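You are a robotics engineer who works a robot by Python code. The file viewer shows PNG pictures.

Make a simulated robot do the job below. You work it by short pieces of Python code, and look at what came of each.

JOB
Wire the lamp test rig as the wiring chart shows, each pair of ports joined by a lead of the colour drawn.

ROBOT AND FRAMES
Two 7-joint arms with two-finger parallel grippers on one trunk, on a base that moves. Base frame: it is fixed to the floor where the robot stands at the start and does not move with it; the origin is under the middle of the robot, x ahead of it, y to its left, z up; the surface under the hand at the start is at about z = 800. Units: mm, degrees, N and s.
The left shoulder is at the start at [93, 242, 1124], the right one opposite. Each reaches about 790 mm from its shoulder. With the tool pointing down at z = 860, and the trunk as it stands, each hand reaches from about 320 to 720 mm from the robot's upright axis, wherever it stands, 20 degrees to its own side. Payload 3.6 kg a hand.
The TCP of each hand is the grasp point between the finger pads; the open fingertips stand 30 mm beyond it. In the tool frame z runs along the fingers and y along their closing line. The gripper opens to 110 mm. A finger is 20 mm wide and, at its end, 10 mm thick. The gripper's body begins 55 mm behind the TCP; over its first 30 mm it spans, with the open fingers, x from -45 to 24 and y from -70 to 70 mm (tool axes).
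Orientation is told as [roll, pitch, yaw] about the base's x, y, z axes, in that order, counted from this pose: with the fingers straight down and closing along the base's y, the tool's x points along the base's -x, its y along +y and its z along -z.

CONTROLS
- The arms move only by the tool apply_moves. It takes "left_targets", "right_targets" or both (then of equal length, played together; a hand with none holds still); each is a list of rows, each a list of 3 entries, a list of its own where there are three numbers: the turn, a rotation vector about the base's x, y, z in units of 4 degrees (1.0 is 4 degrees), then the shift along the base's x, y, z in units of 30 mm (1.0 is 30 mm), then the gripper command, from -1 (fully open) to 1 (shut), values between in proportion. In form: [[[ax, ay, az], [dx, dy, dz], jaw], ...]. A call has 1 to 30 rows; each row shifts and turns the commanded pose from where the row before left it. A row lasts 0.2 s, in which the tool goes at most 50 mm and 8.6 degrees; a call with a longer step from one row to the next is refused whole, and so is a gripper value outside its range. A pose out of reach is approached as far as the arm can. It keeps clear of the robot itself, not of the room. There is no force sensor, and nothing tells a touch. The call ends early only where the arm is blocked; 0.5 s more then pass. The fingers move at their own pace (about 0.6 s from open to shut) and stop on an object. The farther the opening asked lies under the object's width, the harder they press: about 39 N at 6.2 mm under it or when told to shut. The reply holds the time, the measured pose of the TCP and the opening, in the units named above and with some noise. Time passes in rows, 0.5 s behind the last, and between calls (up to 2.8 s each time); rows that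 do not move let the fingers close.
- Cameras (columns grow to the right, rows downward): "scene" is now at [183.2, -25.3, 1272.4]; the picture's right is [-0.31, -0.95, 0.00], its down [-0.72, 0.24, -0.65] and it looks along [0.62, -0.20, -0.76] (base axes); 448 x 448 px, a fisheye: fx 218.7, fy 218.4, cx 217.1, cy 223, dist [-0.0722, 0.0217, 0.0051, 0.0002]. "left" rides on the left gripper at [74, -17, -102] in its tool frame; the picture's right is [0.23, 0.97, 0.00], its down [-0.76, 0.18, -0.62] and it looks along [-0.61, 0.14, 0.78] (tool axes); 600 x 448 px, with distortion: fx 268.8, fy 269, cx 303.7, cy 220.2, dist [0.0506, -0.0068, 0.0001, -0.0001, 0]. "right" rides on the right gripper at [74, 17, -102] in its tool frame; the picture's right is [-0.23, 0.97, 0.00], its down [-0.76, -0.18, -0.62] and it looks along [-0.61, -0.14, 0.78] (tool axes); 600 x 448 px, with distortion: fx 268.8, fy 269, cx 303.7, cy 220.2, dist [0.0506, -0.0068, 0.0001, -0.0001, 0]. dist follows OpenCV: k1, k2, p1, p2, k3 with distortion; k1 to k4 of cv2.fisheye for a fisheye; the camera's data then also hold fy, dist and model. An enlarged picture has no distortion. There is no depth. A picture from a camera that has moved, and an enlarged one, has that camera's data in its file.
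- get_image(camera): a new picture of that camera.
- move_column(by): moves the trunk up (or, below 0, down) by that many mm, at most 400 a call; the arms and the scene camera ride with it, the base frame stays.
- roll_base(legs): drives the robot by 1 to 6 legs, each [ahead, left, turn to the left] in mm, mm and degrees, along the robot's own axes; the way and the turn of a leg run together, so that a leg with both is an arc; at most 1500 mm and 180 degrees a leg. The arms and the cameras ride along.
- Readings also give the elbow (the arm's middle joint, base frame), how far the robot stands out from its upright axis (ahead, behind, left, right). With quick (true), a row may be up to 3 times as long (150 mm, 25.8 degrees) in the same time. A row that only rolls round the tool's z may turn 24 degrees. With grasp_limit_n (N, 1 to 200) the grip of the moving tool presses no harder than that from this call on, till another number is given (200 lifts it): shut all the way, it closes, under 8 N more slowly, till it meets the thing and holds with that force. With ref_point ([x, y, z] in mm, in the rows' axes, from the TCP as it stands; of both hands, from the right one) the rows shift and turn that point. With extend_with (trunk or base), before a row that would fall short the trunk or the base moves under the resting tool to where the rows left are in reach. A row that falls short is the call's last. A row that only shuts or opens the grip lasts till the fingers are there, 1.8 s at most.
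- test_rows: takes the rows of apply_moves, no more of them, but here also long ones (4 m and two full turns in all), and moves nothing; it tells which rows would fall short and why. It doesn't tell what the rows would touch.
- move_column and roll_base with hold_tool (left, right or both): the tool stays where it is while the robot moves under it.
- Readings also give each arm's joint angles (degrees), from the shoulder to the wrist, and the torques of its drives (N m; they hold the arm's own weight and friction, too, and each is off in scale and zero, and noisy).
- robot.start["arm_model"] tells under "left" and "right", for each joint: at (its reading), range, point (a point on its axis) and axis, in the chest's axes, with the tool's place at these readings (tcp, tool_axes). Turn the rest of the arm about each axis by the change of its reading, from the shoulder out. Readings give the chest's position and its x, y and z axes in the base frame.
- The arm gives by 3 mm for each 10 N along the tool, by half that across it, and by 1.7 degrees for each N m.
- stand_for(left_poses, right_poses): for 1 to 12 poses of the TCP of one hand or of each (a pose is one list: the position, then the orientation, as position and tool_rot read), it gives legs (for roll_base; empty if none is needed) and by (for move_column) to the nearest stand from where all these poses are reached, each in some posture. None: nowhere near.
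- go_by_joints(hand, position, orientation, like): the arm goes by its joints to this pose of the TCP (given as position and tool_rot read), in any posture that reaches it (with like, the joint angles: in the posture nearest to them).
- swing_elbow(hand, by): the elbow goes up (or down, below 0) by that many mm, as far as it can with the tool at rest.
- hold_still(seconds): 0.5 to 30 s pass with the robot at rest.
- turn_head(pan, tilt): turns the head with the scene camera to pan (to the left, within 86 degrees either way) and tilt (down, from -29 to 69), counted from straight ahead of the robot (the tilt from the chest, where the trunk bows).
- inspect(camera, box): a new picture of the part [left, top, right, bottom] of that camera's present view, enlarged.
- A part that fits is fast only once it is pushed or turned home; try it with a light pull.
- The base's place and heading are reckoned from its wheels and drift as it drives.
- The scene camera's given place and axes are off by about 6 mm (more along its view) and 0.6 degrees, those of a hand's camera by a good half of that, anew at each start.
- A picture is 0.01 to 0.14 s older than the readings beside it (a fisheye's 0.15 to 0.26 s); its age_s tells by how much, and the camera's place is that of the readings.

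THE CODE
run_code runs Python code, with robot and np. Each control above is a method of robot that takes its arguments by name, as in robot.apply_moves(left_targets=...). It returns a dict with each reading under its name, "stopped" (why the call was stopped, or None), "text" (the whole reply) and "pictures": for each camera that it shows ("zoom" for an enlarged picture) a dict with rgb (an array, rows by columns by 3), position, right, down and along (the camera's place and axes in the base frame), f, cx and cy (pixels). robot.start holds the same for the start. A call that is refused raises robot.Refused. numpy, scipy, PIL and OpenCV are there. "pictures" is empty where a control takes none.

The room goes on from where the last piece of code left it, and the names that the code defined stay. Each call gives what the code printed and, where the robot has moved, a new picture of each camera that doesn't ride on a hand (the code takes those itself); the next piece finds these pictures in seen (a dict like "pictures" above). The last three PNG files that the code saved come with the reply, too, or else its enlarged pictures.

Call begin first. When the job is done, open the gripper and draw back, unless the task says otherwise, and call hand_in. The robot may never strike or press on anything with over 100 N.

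Request:
begin()

```text
The code runs in /workdir/runs/start0.
time: 0.0
left_position: [412.0, 174.4, 1126.1]
left_tool_rot: [0.0, 0.1, 0.0]
left_width: 110.0
left_joint angles: [137.8, 43.4, -95.9, 113.7, 162.1, -119.5, 111.6]
left_joint torques: [16.59, -1.69, 6.05, -2.88, 0.0, 0.16, 0.0]
left_elbow: [296.2, 436.1, 1265.2]
right_position: [278.1, -546.3, 1122.3]
right_tool_rot: [0.0, -0.1, 0.0]
right_width: 110.5
right_joint angles: [121.0, 3.5, 67.9, 107.4, 18.4, 129.1, 16.1]
right_joint torques: [10.6, -3.18, -5.96, -2.49, 0.06, 0.03, 0.02]
right_elbow: [382.5, -288.0, 1238.2]
trunk travel left (down, up): [-241.0, 522.0]
robot x, y, heading: [2.3, -2.1, -0.2]
stands out: [468.0, 270.0, 499.0, 617.0]
chest position: [74.8, 0.8, 1128.0]
chest axes: [[0.9787, 0.0, -0.2055], [0.0, 1.0, 0.0001], [0.2055, -0.0001, 0.9787]]
head pan, tilt: [-18.1, 49.3]
at 0 s; pictures: scene
```

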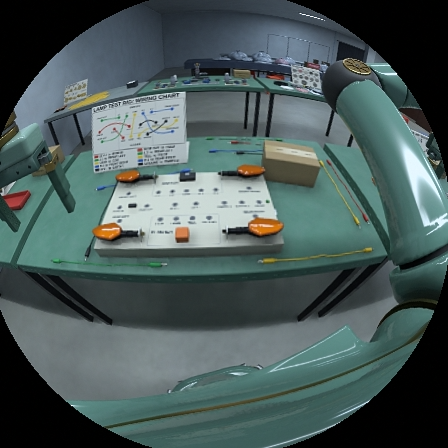

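```python
from PIL import Image
import cv2, json
print(robot.start.keys())
print(robot.start['arm_model'])
r=robot.inspect(camera='scene',box=[85,85,195,180]); Image.fromarray(r['pictures']['zoom']['rgb']).save('a.png'); print(r['text']); print(r['pictures']['zoom']['rgb'].shape)
print({k:v for k,v in r['pictures']['zoom'].items() if k!='rgb'})
r=robot.inspect(camera='scene',box=[85,155,295,275]); Image.fromarray(r['pictures']['zoom']['rgb']).save('b.png')
r=robot.inspect(camera='scene',box=[190,120,390,280]); Image.fromarray(r['pictures']['zoom']['rgb']).save('c.png')
```

```text
dict_keys(['stopped', 'text', 'time', 'left_position', 'left_tool_rot', 'left_width', 'left_joint angles', 'left_joint torques', 'left_elbow', 'right_position', 'right_tool_rot', 'right_width', 'right_joint angles', 'right_joint torques', 'right_elbow', 'trunk travel left (down, up)', 'robot x, y, heading', 'stands out', 'chest position', 'chest axes', 'head pan, tilt', 'pictures', 'arm_model'])
{'left': {'at': [137.79, 43.35, -95.86, 113.66, 162.12, -119.53, 111.57], 'range': [[-66.0, 170.0], [-23.0, 147.0], [-147.0, 147.0], [2.0, 144.0], [-164.0, 164.0], [-164.0, 164.0], [-172.0, 172.0]], 'point': [[19.3, 173.7, 0.2], [19.3, 241.8, 0.2], [65.0, 306.0, 50.6], [187.2, 434.9, 181.0], [233.6, 358.3, 217.5], [291.0, 174.6, 253.7], [302.4, 174.6, 199.9]], 'axis': [[0.0, -1.0, 0.0001], [-0.7411, 0.0, 0.6714], [-0.4882, -0.6865, -0.5388], [0.6901, 0.0742, -0.7199], [-0.2934, 0.938, -0.1845], [-0.8914, 0.318, 0.3231], [-0.2062, 0.0007, 0.9785]], 'slides': [False, False, False, False, False, False, False], 'tcp': [330.2, 174.5, 67.8], 'tool_axes': [[-0.9785, -0.0009, -0.2062], [-0.0007, 1.0, -0.0009], [0.2062, -0.0007, -0.9785]]}, 'right': {'at': [121.04, 3.49, 67.93, 107.37, 18.44, 129.11, 16.07], 'range':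 [[-66.0, 170.0], [-23.0, 147.0], [-147.0, 147.0], [2.0, 144.0], [-164.0, 164.0], [-164.0, 164.0], [-172.0, 172.0]], 'point': [[19.3, -173.6, 0.2], [19.3, -241.6, 0.2], [99.3, -247.3, 48.4], [279.0, -287.6, 169.5], [255.8, -377.0, 197.9], [160.6, -546.4, 222.5], [171.9, -546.4, 168.7]], 'axis': [[0.0, -1.0, 0.0001], [0.5162, -0.0001, -0.8565], [0.8549, -0.0609, 0.5152], [0.4588, -0.375, -0.8055], [-0.4864, -0.8647, 0.1256], [0.3373, -0.8321, -0.4402], [0.2055, 0.0, -0.9787]], 'slides': [False, False, False, False, False, False, False], 'tcp': [199.6, -546.4, 36.6], 'tool_axes': [[-0.9787, 0.0001, -0.2055], [0.0001, 1.0, 0.0], [0.2055, 0.0, -0.9787]]}}
2.59 times; it has an f, cx and cy of its own
(448, 448, 3)
{'position': array([ 183.2,  -25.3, 1272.4]), 'right': array([-3.100e-01, -9.507e-01,  1.000e-04]), 'down': array([-0.7215,  0.2352, -0.6512]), 'along': array([ 0.6191, -0.202 , -0.7589]), 'f': 566.8, 'cx': 506.1, 'cy': 545.5, 'age_s': 0.208}
at 0 s; pictures: a.png, b.png, c.png
```

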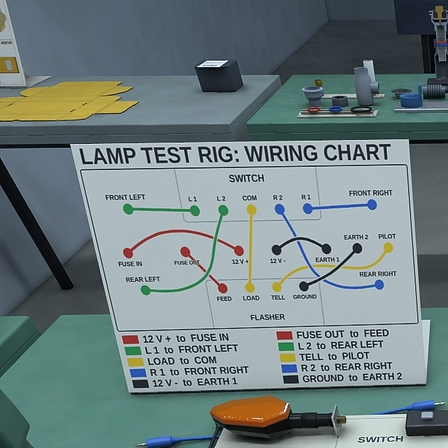

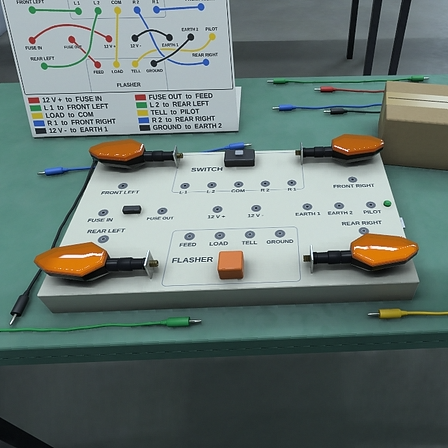

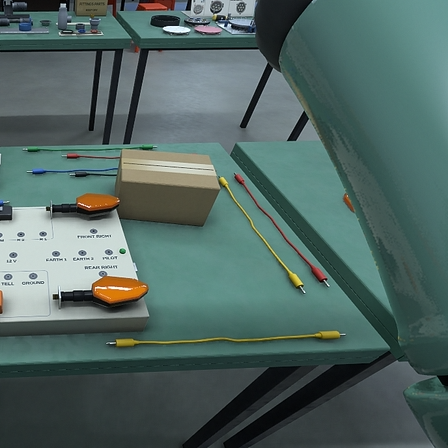

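```python
def save(p,name): Image.fromarray(p['rgb'] if isinstance(p,dict) else p).save(name)
r=robot.inspect(camera='scene',box=[90,105,190,175]); save(r['pictures']['zoom'],'a.png')
r=robot.get_image(camera='left'); save(r['pictures']['left'],'b.png'); print({k:v for k,v in r['pictures']['left'].items() if k!='rgb'})
r=robot.get_image(camera='right'); save(r['pictures']['right'],'c.png'); print(r['text'])
```

```text
{'position': array([ 339.2,  157.4, 1228.5]), 'right': array([-2.284e-01,  9.735e-01,  3.000e-04]), 'down': array([0.7618, 0.1785, 0.6227]), 'along': array([ 0.6062,  0.1425, -0.7824]), 'f': 268.8, 'cx': 303.7, 'cy': 220.2, 'fy': 269.0, 'dist': array([ 0.0506, -0.0068,  0.0001, -0.0001,  0.    ]), 'model': 'radial', 'age_s': 0.09}
taken
at 0 s; pictures: a.png, b.png, c.png
```

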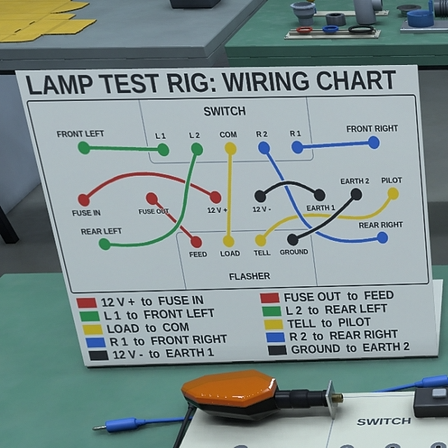

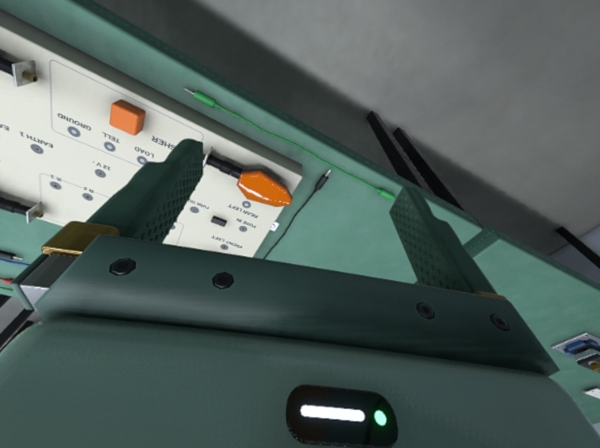

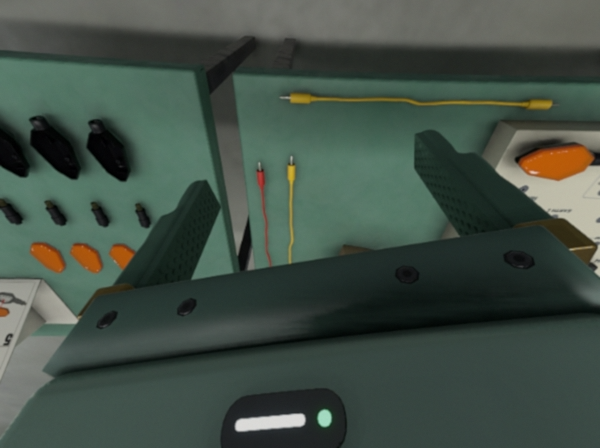

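```python
from scipy.spatial.transform import Rotation as Rot
def camR(p): return np.stack([p['right'],p['down'],p['along']],1)
def proj(p,P):
    P=np.asarray(P,float); sh=P.shape[:-1]
    Q=(P.reshape(-1,3)-p['position'])@camR(p)
    fy=p.get('fy',p['f'])
    m=p.get('model',None)
    if m is None or 'dist' not in p:
        z=np.where(Q[:,2]>1e-3,Q[:,2],np.nan); x=Q[:,0]/z;y=Q[:,1]/z
    elif m=='radial':
        z=np.where(Q[:,2]>1e-3,Q[:,2],np.nan); x=Q[:,0]/z;y=Q[:,1]/z
        k1,k2,p1,p2,k3=p['dist']; r2=x*x+y*y; r2=np.where(r2<4,r2,np.nan)
        s=1+k1*r2+k2*r2**2+k3*r2**3
        x,y=x*s+2*p1*x*y+p2*(r2+2*x*x), y*s+p1*(r2+2*y*y)+2*p2*x*y
    else:
        rr=np.hypot(Q[:,0],Q[:,1]); th=np.arctan2(rr,Q[:,2]); k=p['dist']
        td=th*(1+k[0]*th**2+k[1]*th**4+k[2]*th**6+k[3]*th**8)
        x=td*Q[:,0]/np.maximum(rr,1e-9); y=td*Q[:,1]/np.maximum(rr,1e-9)
    return np.stack([p['f']*x+p['cx'],fy*y+p['cy']],-1).reshape(sh+(2,))
def ray(p,uv):
    uv=np.asarray(uv,float); fy=p.get('fy',p['f']); m=p.get('model',None)
    K=np.array([[p['f'],0,p['cx']],[0,fy,p['cy']],[0,0,1.]])
    if m is None or 'dist' not in p: xy=np.array([(uv[0]-p['cx'])/p['f'],(uv[1]-p['cy'])/fy])
    elif m=='radial': xy=cv2.undistortPoints(uv.reshape(1,1,2),K,np.array(p['dist'],float)).ravel()
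    else: xy=cv2.fisheye.undistortPoints(uv.reshape(1,1,2),K,np.array(p['dist'],float)).ravel()
    d=camR(p)@np.array([xy[0],xy[1],1.]); return d/np.linalg.norm(d)
def onz(p,uv,z):
    d=ray(p,uv); return p['position']+d*(z-p['position'][2])/d[2]
def tri(obs):
    A=np.zeros((3,3));b=np.zeros(3)
    for p,uv in obs:
        d=ray(p,uv); M=np.eye(3)-np.outer(d,d); A+=M; b+=M@p['position']
    X=np.linalg.solve(A,b); return X,[np.round(proj(p,X)-uv,1) for p,uv in obs]
def ortho(p,z,x0,x1,y0,y1,s=1.0,grid=50):
    # up = +x, left = +y ; s px/mm
    xs=x1-np.arange(int((x1-x0)*s))/s; ys=y1-np.arange(int((y1-y0)*s))/s
    X,Y=np.meshgrid(xs,ys,indexing='ij')
    uv=np.nan_to_num(proj(p,np.stack([X,Y,np.full_like(X,z)],-1)),nan=-10).astype(np.float32)
    im=cv2.remap(p['rgb'],uv[...,0],uv[...,1],cv2.INTER_CUBIC)
    if grid: im=drawgrid(im,x0,x1,y0,y1,s,grid)
    return im
def drawgrid(im,x0,x1,y0,y1,s,grid):
    im=im.copy(); o=im.copy()
    for x in np.arange(np.ceil(x0/grid)*grid,x1,grid):
        r_=int(round((x1-x)*s)); cv2.line(o,(0,r_),(im.shape[1],r_),(255,255,255),1)
    for y in np.arange(np.ceil(y0/grid)*grid,y1,grid):
        c=int(round((y1-y)*s)); cv2.line(o,(c,0),(c,im.shape[0]),(255,255,255),1)
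    im=cv2.addWeighted(im,0.8,o,0.2,0)
    for x in np.arange(np.ceil(x0/grid)*grid,x1,grid):
        r_=int(round((x1-x)*s)); cv2.putText(im,'%d'%x,(0,r_+4),0,0.35,(255,0,255),1)
    for y in np.arange(np.ceil(y0/grid)*grid,y1,grid):
        c=int(round((y1-y)*s)); cv2.putText(im,'%d'%y,(c-12,10),0,0.35,(255,0,255),1)
    return im
np.set_printoptions(precision=2,suppress=True,linewidth=160)
r=robot.get_image(camera='scene'); S0=r['pictures']['scene']; print({k:v for k,v in S0.items() if k!='rgb'})
save(ortho(S0,800,200,1100,-750,500,0.9),'a.png')
```

```text
{'position': array([ 183.2,  -25.3, 1272.4]), 'right': array([-0.31, -0.95,  0.  ]), 'down': array([-0.72,  0.24, -0.65]), 'along': array([ 0.62, -0.2 , -0.76]), 'f': 218.7, 'cx': 217.1, 'cy': 223.0, 'fy': 218.4, 'dist': array([-0.07,  0.02,  0.01,  0.  ]), 'model': 'fisheye', 'age_s': 0.208}
at 0 s; pictures: a.png
```

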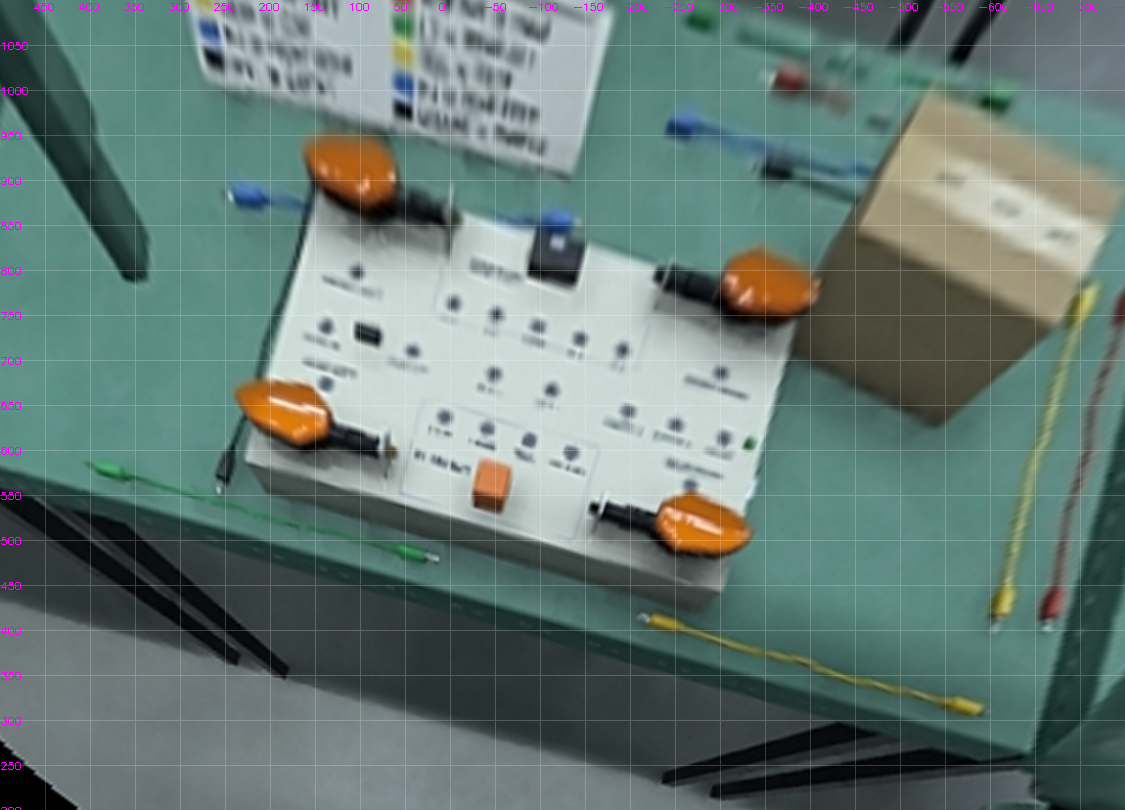

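```python
def zoom(cam,box): return robot.inspect(camera=cam,box=[int(round(b)) for b in box])['pictures']['zoom']
Z0=[zoom('scene',b) for b in ([85,160,185,260],[150,160,250,260],[200,160,300,260],[200,115,300,215],[290,150,390,270],[40,200,170,300])]
r=robot.move_column(by=350); print(r['text'])
r=robot.get_image(camera='scene'); S1=r['pictures']['scene']; print({k:v for k,v in S1.items() if k!='rgb'})
save(zoom('scene',[70,170,370,370]),'a.png')
```

```text
time: 4.9
left_position: [412.6, 174.5, 1474.9]
left_tool_rot: [0.0, -0.2, -0.1]
left_width: 110.0
left_joint angles: [131.4, 35.9, -110.6, 98.6, 158.2, -110.4, 92.6]
left_joint torques: [19.95, -1.04, 6.36, -3.69, 0.02, 0.08, 0.06]
left_elbow: [235.7, 403.2, 1647.0]
right_position: [277.5, -547.4, 1471.8]
right_tool_rot: [0.1, 0.0, 0.0]
right_width: 110.5
right_joint angles: [104.2, 1.8, 68.2, 98.0, 19.0, 139.2, 21.3]
right_joint torques: [12.97, -2.67, -6.56, -1.73, -0.07, -0.01, 0.04]
right_elbow: [322.2, -280.1, 1559.1]
trunk travel left (down, up): [-591.0, 172.0]
robot x, y, heading: [2.3, -2.1, -0.2]
stands out: [466.0, 270.0, 475.0, 617.0]
chest position: [3.6, -0.5, 1477.6]
chest axes: [[1.0, 0.0, -0.0084], [0.0, 1.0, 0.0001], [0.0084, -0.0001, 1.0]]
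head pan, tilt: [-18.1, 49.3]
{'position': array([  91.8,  -25.4, 1626.3]), 'right': array([-0.31, -0.95,  0.  ]), 'down': array([-0.72,  0.24, -0.65]), 'along': array([ 0.62, -0.2 , -0.76]), 'f': 218.7, 'cx': 217.1, 'cy': 223.0, 'fy': 218.4, 'dist': array([-0.07,  0.02,  0.01,  0.  ]), 'model': 'fisheye', 'age_s': 0.206}
at 5 s; pictures: scene, a.png
```

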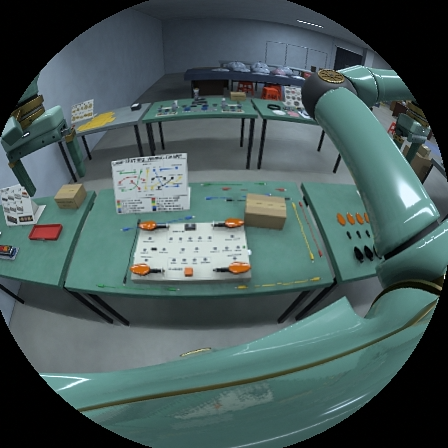

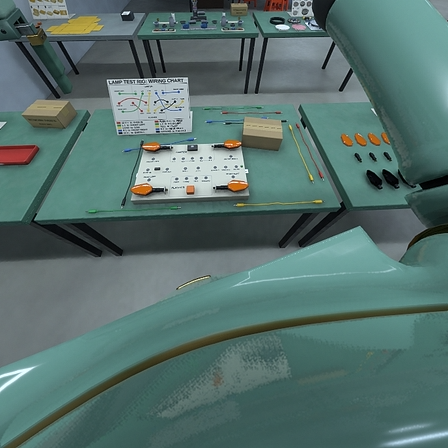

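```python
Z1=[zoom('scene',b) for b in ([105,190,215,300],[190,165,300,275],[225,185,335,295],[125,200,205,280],[180,200,260,280])]
up=lambda im,k=2: cv2.resize(im,None,fx=k,fy=k,interpolation=cv2.INTER_CUBIC)
for p,n in zip(Z1,'abc'): save(up(p['rgb']),n+'.png')
```

```text
at 5 s; pictures: a.png, b.png, c.png
```

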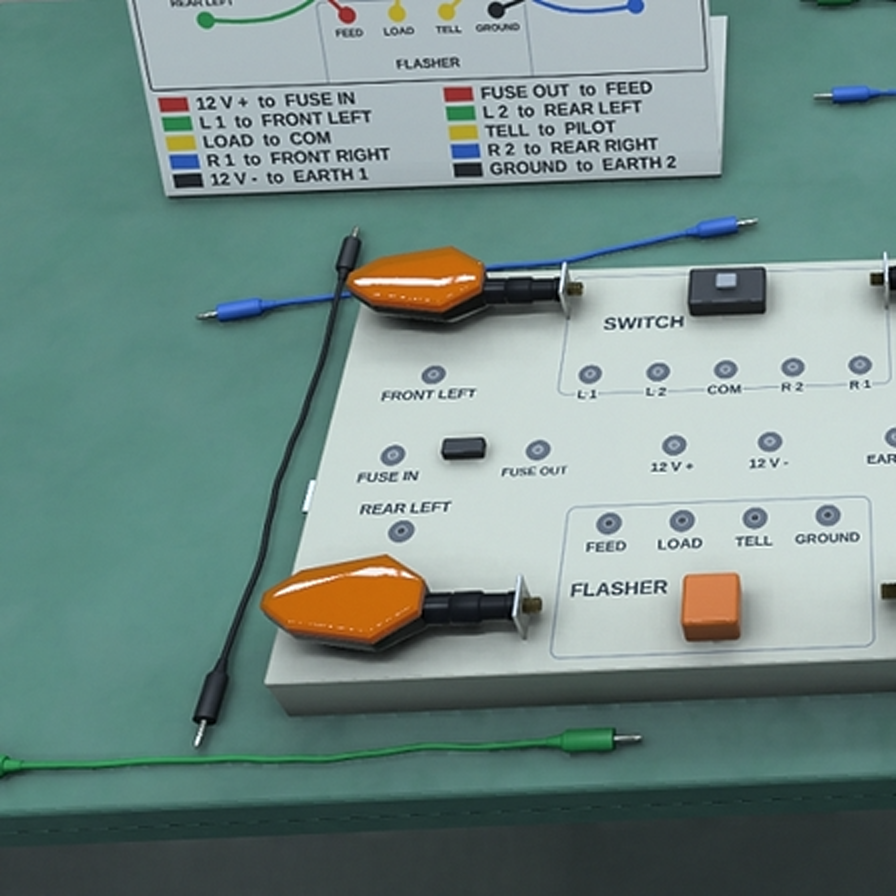

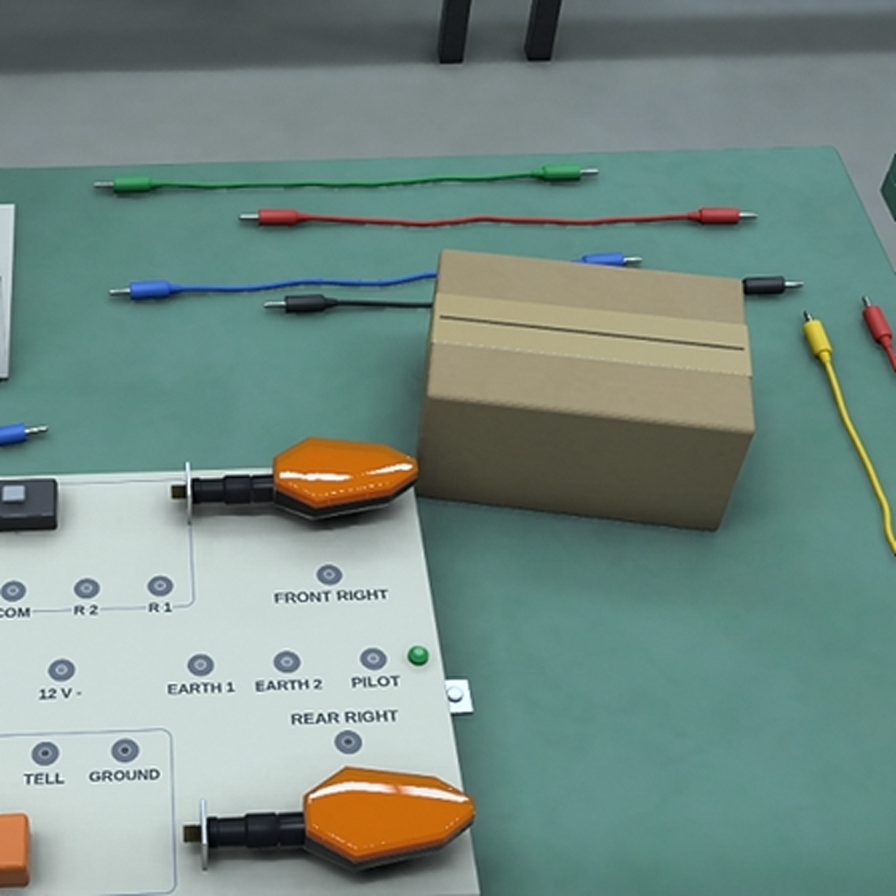

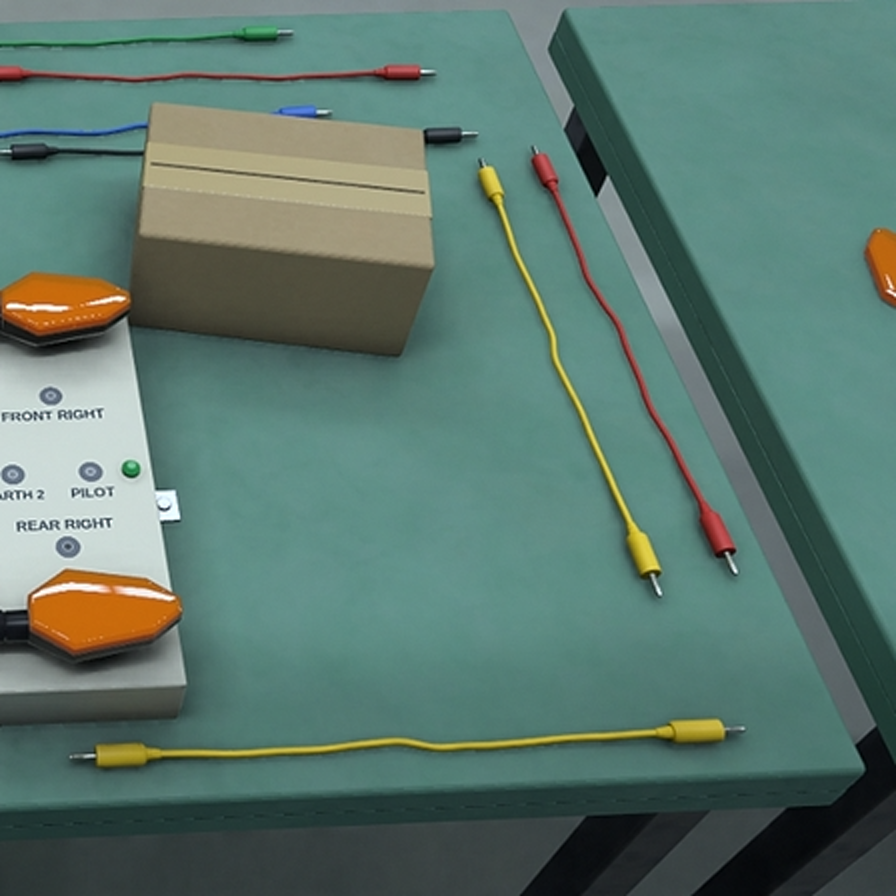

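```python
for p,n in zip([Z0[0],Z0[2],Z0[4]],'abc'): save(up(p['rgb']),n+'.png')
```

```text
at 5 s; pictures: a.png, b.png, c.png
```

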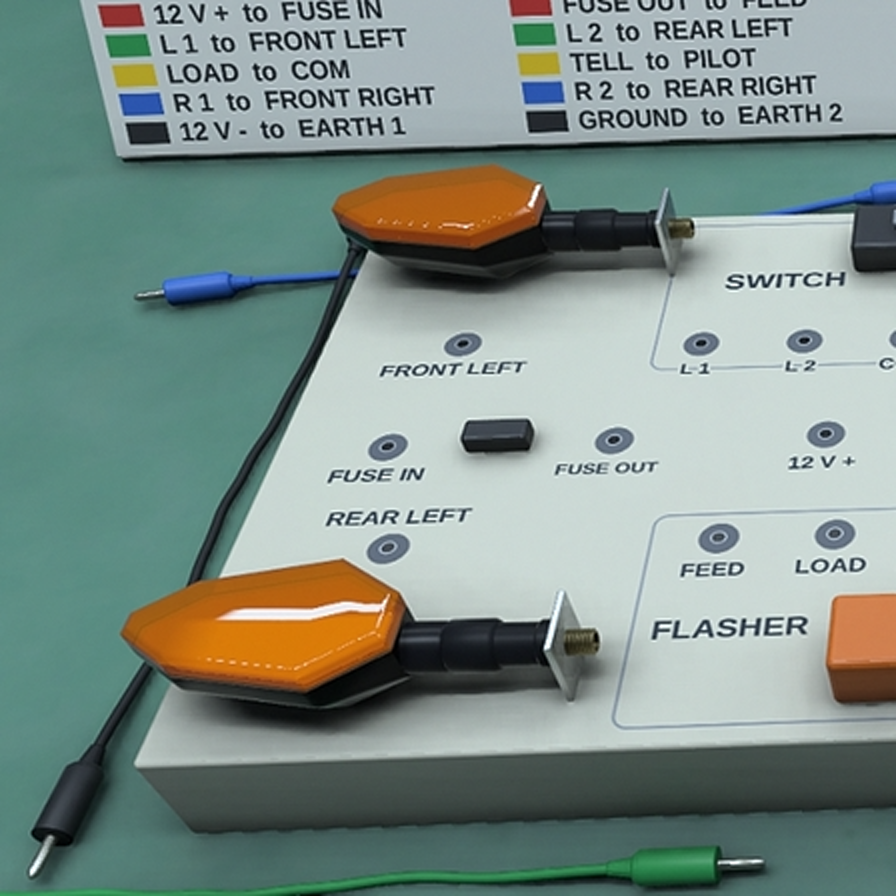

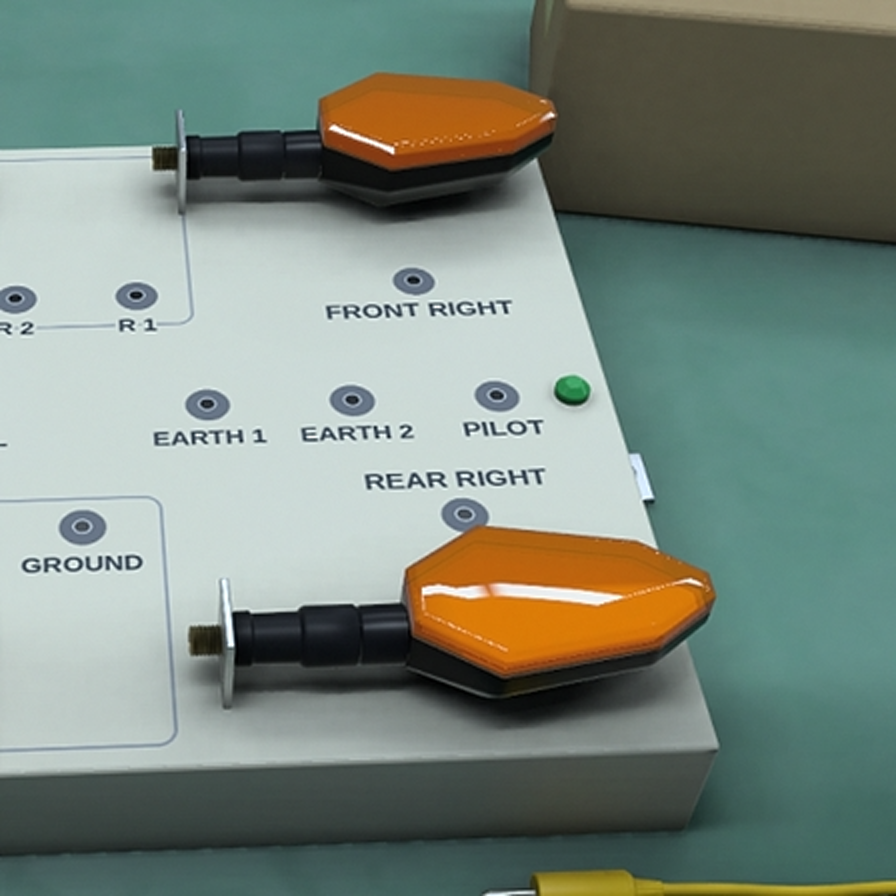

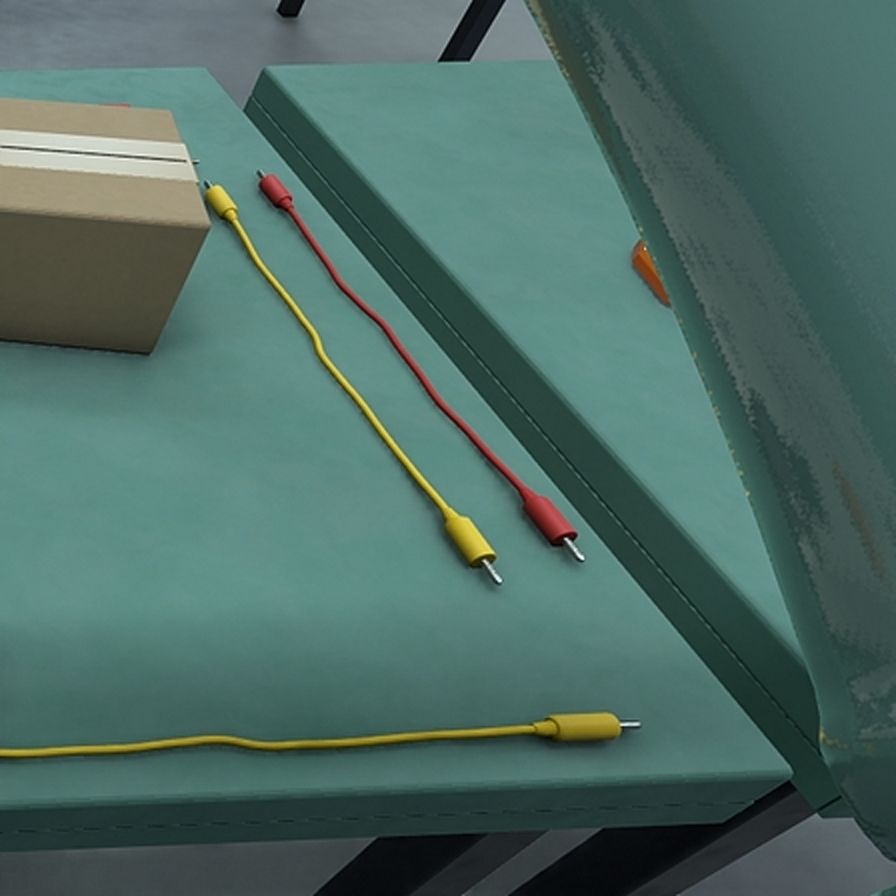

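```python
h=lambda u,v: np.array([(u-0.5)/2,(v-0.5)/2])
pts={'FL':[(Z0[0],h(463,344)),(Z1[0],h(434,374))],
'RL':[(Z0[0],h(388,548)),(Z1[0],h(401,531))],
'LOAD':[(Z0[0],h(834,534)),(Z1[0],h(682,520))],
'cornerNL':[(Z0[0],h(135,765)),(Z1[0],h(265,685))],
'cornerNLb':[(Z0[0],h(190,831)),(Z1[0],h(288,715))],
'blacktip':[(Z0[0],h(30,876)),(Z1[0],h(197,746))],
'greentip':[(Z0[0],h(765,862)),(Z1[0],h(642,739))],
'greenfront':[(Z0[0],h(720,864)),(Z1[0],h(613,740))],
'greenrear':[(Z0[0],h(634,867)),(Z1[0],h(563,741))],
'bluetip':[(Z0[0],h(135,297)),(Z1[0],h(196,318))],
'lampNLtip':[(Z0[0],h(122,633)),(Z1[0],h(261,603))],
'lampNLtop':[(Z0[0],h(343,560)),(Z1[0],h(386,555))],
'FR':[(Z0[2],h(413,281)),(Z1[1],h(329,574))],
'RR':[(Z0[2],h(465,514)),(Z1[1],h(348,742))],
'GND':[(Z0[2],h(82,527)),(Z1[1],h(125,750))],
'cornerNR':[(Z0[2],h(719,749)),(Z1[2],h(186,685))],
'boxtop':[(Z0[4],h(208,226)),(Z1[2],h(434,266))],
'boxbot':[(Z0[4],h(151,353)),(Z1[2],h(402,355))],
'ytip':[(Z0[4],h(500,583)),(Z1[2],h(660,596))],
'y1tip':[(Z0[4],h(641,724)),(Z1[2],h(746,729))],
'chartBL':[(Z0[0],h(117,157)),(Z1[0],h(167,197))],
}
for k,o in pts.items():
    X,e=tri(o); print(k,X,e)
```

```text
FL [733.1   89.6  847.25] [array([-0.7,  0.3]), array([ 0.5, -0.2])]
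RL [621.04 120.97 847.94] [array([-1.2,  0.8]), array([ 0.7, -0.5])]
LOAD [574.39 -39.65 850.45] [array([-0.6,  0.1]), array([ 0.4, -0.1])]
cornerNL [545.63 202.04 848.04] [array([-1.7,  1.8]), array([ 0.9, -1.1])]
cornerNLb [546.98 203.31 805.04] [array([-0.7,  0.9]), array([ 0.5, -0.6])]
blacktip [541.5  252.03 809.53] [array([-0.7,  0.9]), array([ 0.4, -0.6])]
greentip [461.92  10.7  820.91] [array([-1.5,  0.8]), array([ 0.9, -0.5])]
greenfront [469.23  26.24 815.2 ] [array([-2. ,  1.2]), array([ 1.2, -0.7])]
greenrear [477.74  53.82 814.37] [array([-1.1,  0.9]), array([ 0.7, -0.5])]
bluetip [866.69 248.34 808.45] [array([-1.2,  0.7]), array([ 0.8, -0.5])]
lampNLtip [577.49 193.9  878.79] [array([-0.4,  0.4]), array([ 0.3, -0.2])]
lampNLtop [584.87 124.05 881.96] [array([-1.4,  0.9]), array([ 0.8, -0.6])]
FR [ 631.02 -273.31  847.8 ] [array([0.2, 0.1]), array([-0.1, -0. ])]
RR [ 516.53 -240.8   852.52] [array([0.4, 0.2]), array([-0.3, -0.1])]
GND [ 549.71 -123.39  851.93] [array([-0.1, -0. ]), array([0.1, 0. ])]
cornerNR [ 411.78 -272.53  850.75] [array([0.9, 0.8]), array([-0.5, -0.4])]
boxtop [ 620.65 -541.06  895.74] [array([0.9, 0.5]), array([-0.8, -0.5])]
boxbot [ 619.53 -541.39  801.24] [array([0.7, 0.5]), array([-0.6, -0.4])]
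ytip [ 392.82 -594.38  807.91] [array([0.7, 0.8]), array([-0.6, -0.7])]
y1tip [ 302.35 -589.23  807.34] [array([0.9, 1.2]), array([-0.7, -1. ])]
chartBL [996.06 268.42 807.52] [array([-0.5,  0.3]), array([ 0.4, -0.2])]
at 5 s; pictures: none, as the robot has not moved
```

```python
R0=np.diag([-1.,1,-1])
def rpy2R(rpy): return Rot.from_euler('xyz',rpy,degrees=True).as_matrix()@R0
def R2rpy(R): return Rot.from_matrix(R@R0.T).as_euler('xyz',degrees=True)
ST={}
def upd(r):
    for k,v in r.items():
        if k not in('pictures','text'): ST[k]=v
    return r
r=upd(robot.hold_still(seconds=0.5)); print(ST['left_position'],ST['left_tool_rot'])
for i in range(4):
    r=upd(robot.hold_still(seconds=0.5)); print(repr(r['left_position']),r['left_tool_rot'],r['left_joint angles'],robot.get_image(camera='left')['pictures']['left']['position'])
print(robot.get_image(camera='left').keys())
for P in ([1070,-280,830],[1010,-360,830],[950,-260,830],[870,230,830]):
  for rpy in ([0,0,-15],[0,-40,-15]):
    print(P,rpy,robot.stand_for(right_poses=[P+rpy])['text'])
```

```text
[412.6, 174.5, 1475.3] [-0.1, -0.2, -0.1]
[412.6, 174.5, 1475.4] [-0.1, -0.2, -0.1] [131.5, 35.9, -110.6, 98.5, 158.3, -110.4, 92.6] [ 337.   155.9 1577.9]
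[412.6, 174.5, 1475.4] [-0.1, -0.2, -0.1] [131.5, 35.8, -110.6, 98.5, 158.3, -110.4, 92.6] [ 337.   155.9 1577.9]
[412.3, 173.5, 1475.6] [-0.1, -0.2, -0.1] [131.5, 35.8, -110.6, 98.5, 158.3, -110.4, 92.6] [ 337.   155.9 1577.9]
[412.3, 173.5, 1475.6] [-0.1, -0.2, -0.1] [131.5, 35.8, -110.6, 98.5, 158.3, -110.4, 92.6] [ 337.   155.9 1578. ]
dict_keys(['stopped', 'text', 'taken', 'pictures'])
[1070, -280, 830] [0, 0, -15] legs: [[1200.0, -375.0, 0.0]]
by: -500.0
[1070, -280, 830] [0, -40, -15] legs: [[300.0, -75.0, 0.0], [0.0, 0.0, 60.0]]
by: -300.0
[1010, -360, 830] [0, 0, -15] legs: [[1200.0, -450.0, 0.0]]
by: -200.0
[1010, -360, 830] [0, -40, -15] legs: [[225.0, -75.0, 0.0], [0.0, 0.0, 30.0]]
by: -400.0
[950, -260, 830] [0, 0, -15] legs: [[300.0, -75.0, 0.0], [0.0, 0.0, 30.0]]
by: -300.0
[950, -260, 830] [0, -40, -15] legs: [[150.0, 0.0, 0.0], [0.0, 0.0, 15.0]]
by: -500.0
[870, 230, 830] [0, 0, -15] legs: [[375.0, 300.0, 0.0]]
by: -300.0
[870, 230, 830] [0, -40, -15] legs: [[225.0, 225.0, 0.0]]
by: -500.0
at 7 s; pictures: scene
```

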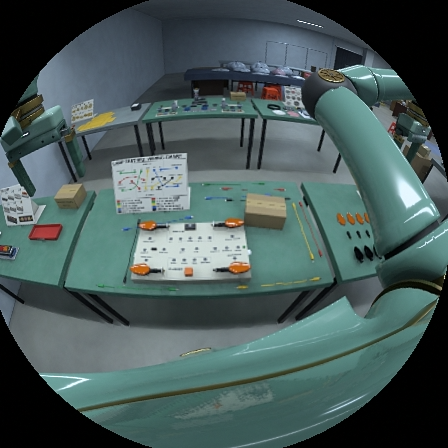

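```python
JAW={'left':-1.,'right':-1.}
def pose(hand): return np.array(ST[hand+'_position'],float), rpy2R(ST[hand+'_tool_rot'])
def seg_rows(p0,R0_,p1,R1_,jaw,step=30,rstep=6,n=None):
    dp=np.asarray(p1,float)-p0; rv=np.degrees(Rot.from_matrix(R1_@R0_.T).as_rotvec())
    if n is None: n=max(1,int(np.ceil(max(np.linalg.norm(dp)/step,np.linalg.norm(rv)/rstep))))
    return [[list(map(float,rv/n/4)),list(map(float,dp/n/30)),float(jaw)] for i in range(n)]
def play(L=None,R=None,**kw):
    n=len(L if L is not None else R); r=None
    for i in range(0,n,30):
        a={}
        if L is not None: a['left_targets']=L[i:i+30]
        if R is not None: a['right_targets']=R[i:i+30]
        r=upd(robot.apply_moves(**a,**kw))
        if r['stopped']: print('STOPPED:',r['stopped']); break
    return r
def move(hand,p=None,R=None,jaw=None,step=30,rstep=6,**kw):
    p0,R0_=pose(hand)
    if jaw is not None: JAW[hand]=jaw
    rows=seg_rows(p0,R0_,p0 if p is None else p,R0_ if R is None else R,JAW[hand],step,rstep)
    return play(**{hand[0].upper():rows},**kw)
def test(hand,p,R):
    p0,R0_=pose(hand); rows=seg_rows(p0,R0_,p,R,JAW[hand],45,8)
    if len(rows)>30: rows=seg_rows(p0,R0_,p,R,JAW[hand],n=30)
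    return robot.test_rows(**{hand+'_targets':rows})
def show(hand=None):
    for hd in ([hand] if hand else ['left','right']):
        print(hd,ST[hd+'_position'],ST[hd+'_tool_rot'],'w',ST[hd+'_width'],'q',ST[hd+'_joint angles'],'el',ST[hd+'_elbow'])
def img(cam): return robot.get_image(camera=cam)['pictures'][cam]
AM=robot.start['arm_model']
def fk_chest(hand,q):
    m=AM[hand]; R=np.eye(3); t=np.zeros(3); pts=[]; axs=[]
    for i in range(7):
        a=np.array(m['axis'][i]); a=a/np.linalg.norm(a); p=np.array(m['point'][i])
        pts.append(R@p+t); axs.append(R@a)
        Ri=Rot.from_rotvec(a*np.radians(q[i]-m['at'][i])).as_matrix()
        t=t+R@(p-Ri@p); R=R@Ri
    return R@np.array(m['tcp'])+t, R@np.array(m['tool_axes']).T, np.array(pts), np.array(axs)
def chest(): return np.array(ST['chest position']), np.array(ST['chest axes']).T
def fk(hand,q,ch=None):
    c,C=ch or chest(); p,R,pts,axs=fk_chest(hand,q); return c+C@p, C@R, c+pts@C.T, axs@C.T
for hd in ('left','right'):
    p,R,pts,_=fk(hd,ST[hd+'_joint angles']); print(p,R2rpy(R),ST[hd+'_position']); print(pts)
t=test('left',[480,174,1400],rpy2R([0,75,0])); print(t['text']); print(t.keys())
```

```text
[ 411.29  174.07 1476.58] [-0.06 -0.24 -0.  ] [412.3, 173.5, 1475.6]
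[[  23.    173.3  1477.75]
 [  23.    241.4  1477.76]
 [  80.25  296.1  1527.57]
 [ 232.61  401.78 1646.62]
 [ 303.47  338.21 1663.68]
 [ 410.47  174.22 1666.57]
 [ 410.75  174.22 1611.57]]
[ 277.41 -546.85 1472.26] [ 0.06  0.06 -0.04] [277.1, -545.5, 1472.0]
[[  23.   -174.   1477.72]
 [  23.   -242.   1477.71]
 [ 113.81 -244.95 1500.09]
 [ 322.41 -278.91 1562.67]
 [ 326.74 -367.86 1600.18]
 [ 277.63 -547.04 1662.21]
 [ 277.58 -546.98 1607.23]]
left hand would fall short: row 2, 3, 4, 5, 6, 7, 8, 9, 10 (row 2: joint 5 at its end (1 is at the shoulder); short by 10.0 mm and 8.0 degrees; no clear posture reaches the last pose from here; it does with the base 200.0 mm ahead and 0.0 to the left; with extend_with the robot looks for a place from which the rows are in reach)
dict_keys(['stopped', 'text', 'left hand would fall short', 'pictures'])
at 7 s; pictures: scene
```

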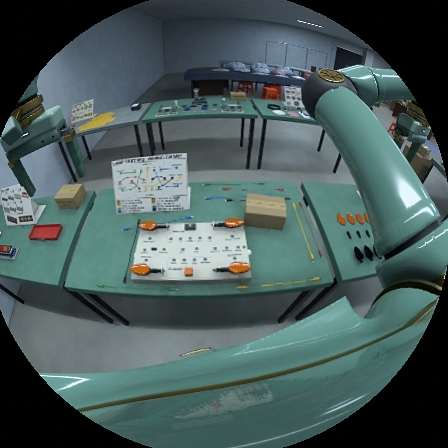

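```python
def TR(yaw,tilt,roll=0):
    # tool pointing towards heading yaw, tilted from straight down by tilt
    return Rot.from_euler('z',yaw,degrees=True).as_matrix()@Rot.from_euler('y',-tilt,degrees=True).as_matrix()@R0@Rot.from_euler('z',roll,degrees=True).as_matrix()
t=test('right',[250,-560,1400],TR(100,25)); print(t['text'])
if not t['right hand would fall short']:
    move('right',[250,-560,1400],TR(100,25)); show('right')
    p=img('right'); save(np.ascontiguousarray(p['rgb'][::-1,::-1]),'a.png'); PB=p
```

```text
every row is in reach
Traceback (most recent call last):
  File "code10", line 6, in <module>
    if not t['right hand would fall short']:
           ~^^^^^^^^^^^^^^^^^^^^^^^^^^^^^^^
KeyError: 'right hand would fall short'
at 7 s; pictures: scene
```

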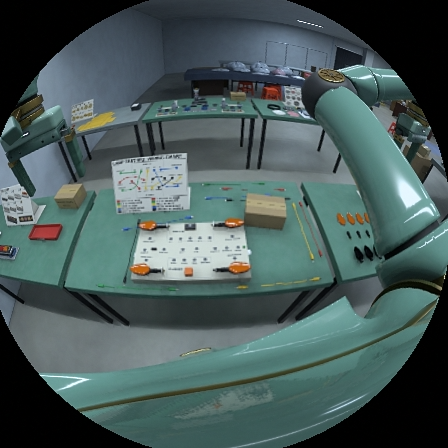

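```python
def ok(t): return 'every row is in reach' in t['text']
flip=lambda im: np.ascontiguousarray(im[::-1,::-1])
move('right',[250,-560,1400],TR(100,25)); show('right')
p=img('right'); save(up(flip(p['rgb'])),'a.png'); PB=p
```

```text
right [249.3, -561.3, 1401.6] [-0.1, -25.0, 100.1] w 110.5 q [131.0, 17.9, 105.4, 87.0, 4.4, 114.4, -48.2] el [246.4, -363.4, 1658.2]
at 12 s; pictures: scene, a.png
```

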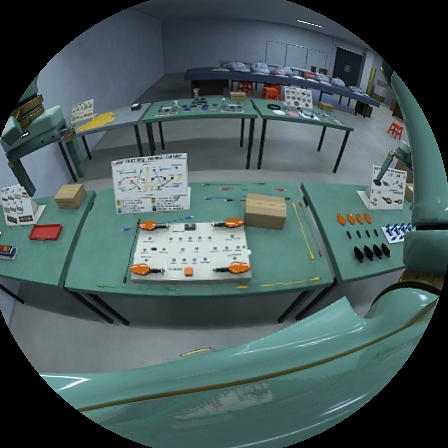

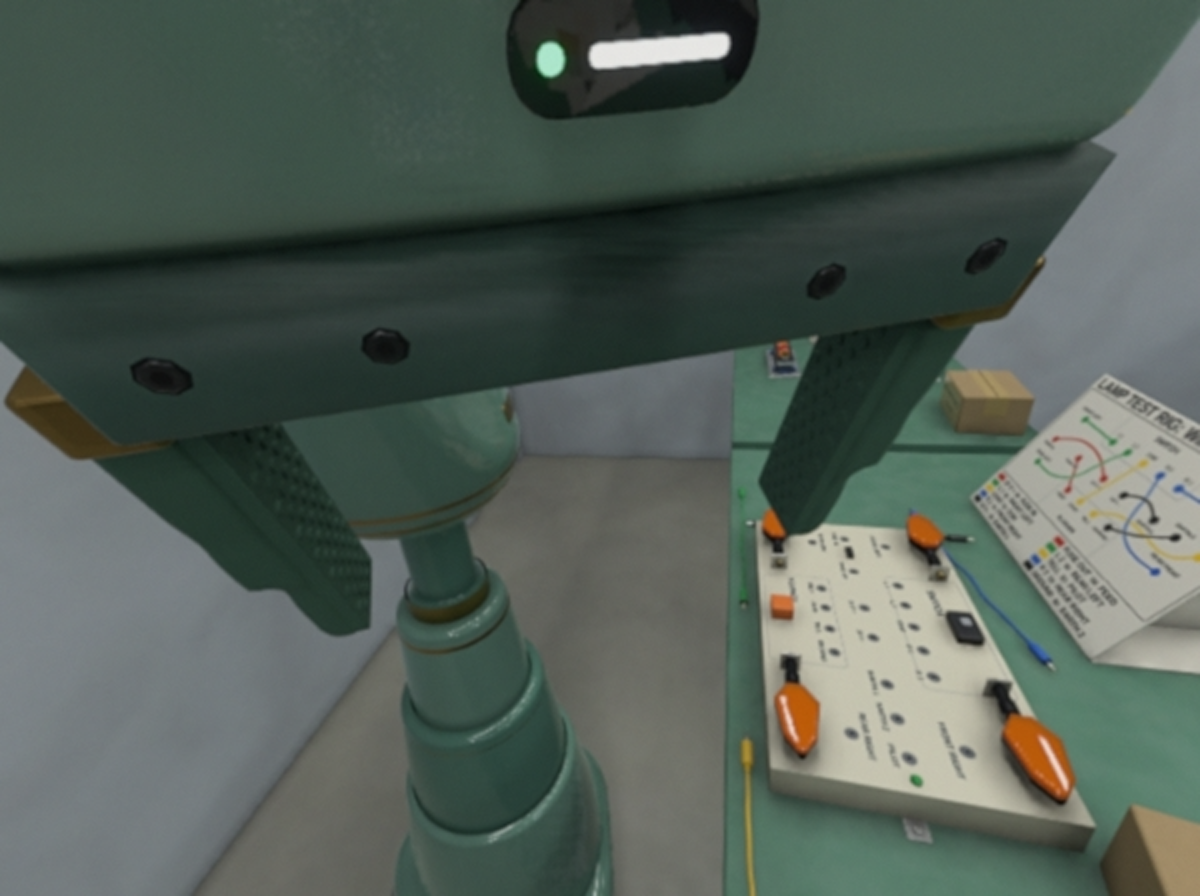

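```python
def unflip(u,v,k=2,W=600,H=448): return np.array([W-1-(u-(k-1)/2)/k,H-1-(v-(k-1)/2)/k])
def closest_axis(p,uv):
    d=ray(p,uv); o=p['position']; t=-(o[:2]@d[:2])/(d[:2]@d[:2]); X=o+t*d; return X,np.hypot(*X[:2])
for uv in [(520,430),(512,475),(465,525),(475,565),(500,580),(520,630),(540,660),(556,700),(575,735),(595,790),(603,780),(612,850),(400,610),(403,720),(408,820),(395,880)]:
    print(uv,closest_axis(PB,unflip(*uv)))
print('wall',onz(PB,unflip(380,650),0),onz(PB,unflip(200,885),0),onz(PB,unflip(600,458),0))
print('edge',onz(PB,unflip(731,460),803),onz(PB,unflip(725,890),803))
```

```text
(520, 430) (array([ 144.51,   22.33, 1157.54]), np.float64(146.22406378904785))
(512, 475) (array([ 121.54,   22.77, 1086.77]), np.float64(123.65381795811011))
(465, 525) (array([  39.37,   12.19, 1014.99]), np.float64(41.219254165866225))
(475, 565) (array([ 39.96,  12.34, 938.66]), np.float64(41.81740086903242))
(500, 580) (array([ 72.07,  18.72, 898.98]), np.float64(74.46488354505685))
(520, 630) (array([ 87.23,  20.69, 786.29]), np.float64(89.65030731456113))
(540, 660) (array([111.2 ,  22.49, 709.95]), np.float64(113.45197667622853))
(556, 700) (array([126.82,  22.8 , 604.91]), np.float64(128.8572824858295))
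(575, 735) (array([151.57,  21.9 , 505.23]), np.float64(153.1434598271756))
(595, 790) (array([174.72,  19.51, 336.35]), np.float64(175.80394950492456))
(603, 780) (array([194.14,  16.33, 370.9 ]), np.float64(194.82723394184038))
(612, 850) (array([193.08,  16.53, 128.15]), np.float64(193.78838974563445))
(400, 610) (array([-72.28, -36.74, 906.66]), np.float64(81.07621494384404))
(403, 720) (array([-109.52,  -64.92,  703.03]), np.float64(127.31761767060519))
(408, 820) (array([-141.86,  -96.62,  495.11]), np.float64(171.63856907148468))
(395, 880) (array([-174.08, -138.19,  403.83]), np.float64(222.25851986332472))
wall [-616.57  804.42    0.  ] [-822.82  106.1     0.  ] [ 255.95 2149.05    0.  ]
edge [580.57 515.15 803.  ] [ 335.09 -377.48  803.  ]
at 12 s; pictures: none, as the robot has not moved
```

```python
r=upd(robot.roll_base(legs=[[0,0,-15.5],[70,96,0]])); print(r['text'])
r=upd(robot.turn_head(pan=0,tilt=50))
from scipy.optimize import least_squares
RNG=np.array(AM['left']['range'])
def _rv(a,th):
    K=np.array([[0,-a[2],a[1]],[a[2],0,-a[0]],[-a[1],a[0],0]]); return np.eye(3)+np.sin(th)*K+(1-np.cos(th))*K@K
AMc={hd:dict(ax=np.array(AM[hd]['axis'])/np.linalg.norm(AM[hd]['axis'],axis=1)[:,None],pt=np.array(AM[hd]['point']),at=np.array(AM[hd]['at']),tcp=np.array(AM[hd]['tcp']),R=np.array(AM[hd]['tool_axes']).T) for hd in AM}
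def fk_chest(hand,q):
    m=AMc[hand]; R=np.eye(3); t=np.zeros(3); pts=np.zeros((7,3)); axs=np.zeros((7,3)); d=np.radians(np.asarray(q)-m['at'])
    for i in range(7):
        a=m['ax'][i]; p=m['pt'][i]; pts[i]=R@p+t; axs[i]=R@a
        Ri=_rv(a,d[i]); t=t+R@(p-Ri@p); R=R@Ri
    return R@m['tcp']+t, R@m['R'], pts, axs
def ik(hand,p,R,q0,ch=None,it=60,center=0.0):
    q=np.array(q0,float); mid=RNG.mean(1); half=(RNG[:,1]-RNG[:,0])/2
    for k in range(it):
        p_,R_,pts,axs=fk(hand,q,ch)
        e=np.r_[(np.asarray(p)-p_)/300,Rot.from_matrix(R@R_.T).as_rotvec()]
        J=np.vstack([np.cross(axs,p_-pts).T/300,axs.T])
        Jp=J.T@np.linalg.inv(J@J.T+1e-3*np.eye(6)); dq=Jp@e
        if center and k<it-8:
            g=-((q-mid)/half)**5; dq=dq+center*(np.eye(7)-np.linalg.pinv(J)@J)@g
        n=np.abs(dq).max(); dq=dq*min(1,0.4/max(n,1e-9))
        q=np.clip(q+np.degrees(dq),RNG[:,0],RNG[:,1])
        if not center and np.linalg.norm(e)<1e-4: break
    return q,np.linalg.norm(e)
def margin(q): return np.minimum(q-RNG[:,0],RNG[:,1]-q).min()
def iks(hand,p,R,ch=None,n=25,center=0.5):
    out=[]; rs=np.random.RandomState(0)
    for i in range(n):
        q,e=ik(hand,p,R,rs.uniform(RNG[:,0],RNG[:,1]),ch,center=center)
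        if e<3e-3 and not any(np.abs(q-o).max()<15 for o in out): out.append(q)
    return sorted(out,key=lambda q:-margin(q))
```

```text
time: 14.1
left_position: [537.3, 130.4, 1476.9]
left_tool_rot: [0.0, -0.3, -15.7]
left_width: 110.0
left_joint angles: [131.5, 35.8, -110.6, 98.5, 158.3, -110.4, 92.6]
left_joint torques: [19.59, -1.6, 6.03, -3.5, -0.12, 0.15, 0.04]
left_elbow: [430.6, 399.9, 1645.1]
right_position: [184.0, -534.0, 1400.1]
right_tool_rot: [0.1, -25.1, 84.4]
right_width: 110.5
right_joint angles: [130.9, 17.8, 105.3, 87.1, 4.5, 114.4, -48.1]
right_joint torques: [10.72, -8.02, -4.16, -4.01, -0.04, 0.32, 0.02]
right_elbow: [233.6, -343.4, 1657.7]
trunk travel left (down, up): [-591.0, 172.0]
robot x, y, heading: [96.1, 75.1, -15.5]
stands out: [464.0, 311.0, 474.0, 703.0]
chest position: [97.9, 73.4, 1478.4]
chest axes: [[0.9628, -0.27, -0.0077], [0.27, 0.9629, 0.0013], [0.007, -0.0033, 1.0]]
head pan, tilt: [-18.1, 49.3]
at 15 s; pictures: scene
```

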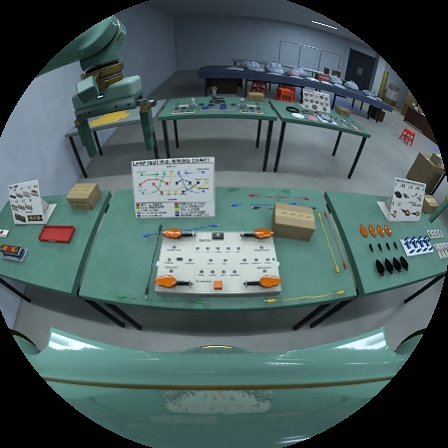

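```python
r=upd(robot.move_column(by=-200)); print(ST['chest position'],ST['chest axes']); show()
TY=-15.7; TO=np.array([623.,-76,0])
def RT(): return Rot.from_euler('z',TY,degrees=True).as_matrix()
def T2B(p): return TO+np.asarray(p,float)@RT().T
def B2T(p): return (np.asarray(p,float)-TO)@RT()
def TT(yaw,tilt,roll=0): return TR(yaw+TY,tilt,roll)
print('chest in T',B2T(ST['chest position']))
for name,p,R in [('ins',[0,100,890],TT(-60,35)),('ins90',[0,0,890],TT(-90,35)),('down',[-150,300,830],TT(0,0)),('high',[-100,50,1400],TT(-80,0)),('hang',[-100,0,1060],TT(-80,35))]:
    print(name)
    for q in iks('left',T2B(p),R)[:6]:
        print('  ',np.round(q),round(margin(q)),'elbow',np.round(B2T(fk('left',q)[2][3])))
```

```text
[122.4, 67.6, 1278.6] [[0.96, -0.2691, -0.0777], [0.2699, 0.9629, 0.0], [0.0748, -0.021, 0.997]]
left [538.4, 131.7, 1277.4] [-0.1, -0.3, -15.6] w 110.0 q [138.8, 37.7, -111.9, 104.3, 159.2, -108.4, 94.4] el [439.1, 403.7, 1452.1]
right [183.6, -533.2, 1201.9] [-0.1, -25.0, 84.4] w 110.5 q [130.8, 16.9, 98.9, 90.9, 5.9, 118.3, -58.3] el [273.1, -349.2, 1446.0]
chest in T [-520.78    2.78 1278.6 ]
ins
   [ 52.  28. -65.  77.  83. -59.  -7.] 51 elbow [-280.  369. 1094.]
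   [ 39.  19. -39.  77.  74. -77. -11.] 42 elbow [-312.  327. 1042.]
   [  54.   29.  -68.   77. -127.   58.  143.] 29 elbow [-277.  371. 1099.]
   [  96.   17. -144.   77.  -21.    9.  118.] 3 elbow [-198.  321. 1263.]
   [ 33. -22.  21.  77. 151. 106.  74.] 1 elbow [-338.  139. 1032.]
ins90
   [ 69.  10. -88.  50. -92.  61. 100.] 33 elbow [-220.  270. 1143.]
   [ 54.   4. -50.  50.  92. -81. -42.] 27 elbow [-251.  246. 1089.]
down
   [ 40.  51. -64.  98.  82. -90.  70.] 46 elbow [-366.  471. 1108.]
   [  15.   29.  -19.   98.   72. -120.   61.] 44 elbow [-426.  387. 1008.]
   [  76.   51. -115.   98. -127.   63. -142.] 30 elbow [-301.  472. 1198.]
   [  13.   -4.   14.   98.   43. -133.   34.] 19 elbow [-427.  230.  973.]
   [ 15. -10.  20.  98. 120. 131. 111.] 13 elbow [-419.  202.  978.]
high
   [ 140.    8. -105.   62.  -95.  132.  105.] 30 elbow [-278.  258. 1497.]
hang
   [ 65.  26. -65. 105.  98. -85.  14.] 39 elbow [-242.  360. 1146.]
   [  68.   28.  -69.  105. -128.   82.  147.] 25 elbow [-238.  365. 1158.]
   [ 34. -11. -16. 105. 148. 152.  74.] 12 elbow [-327.  175. 1026.]
at 18 s; pictures: scene
```

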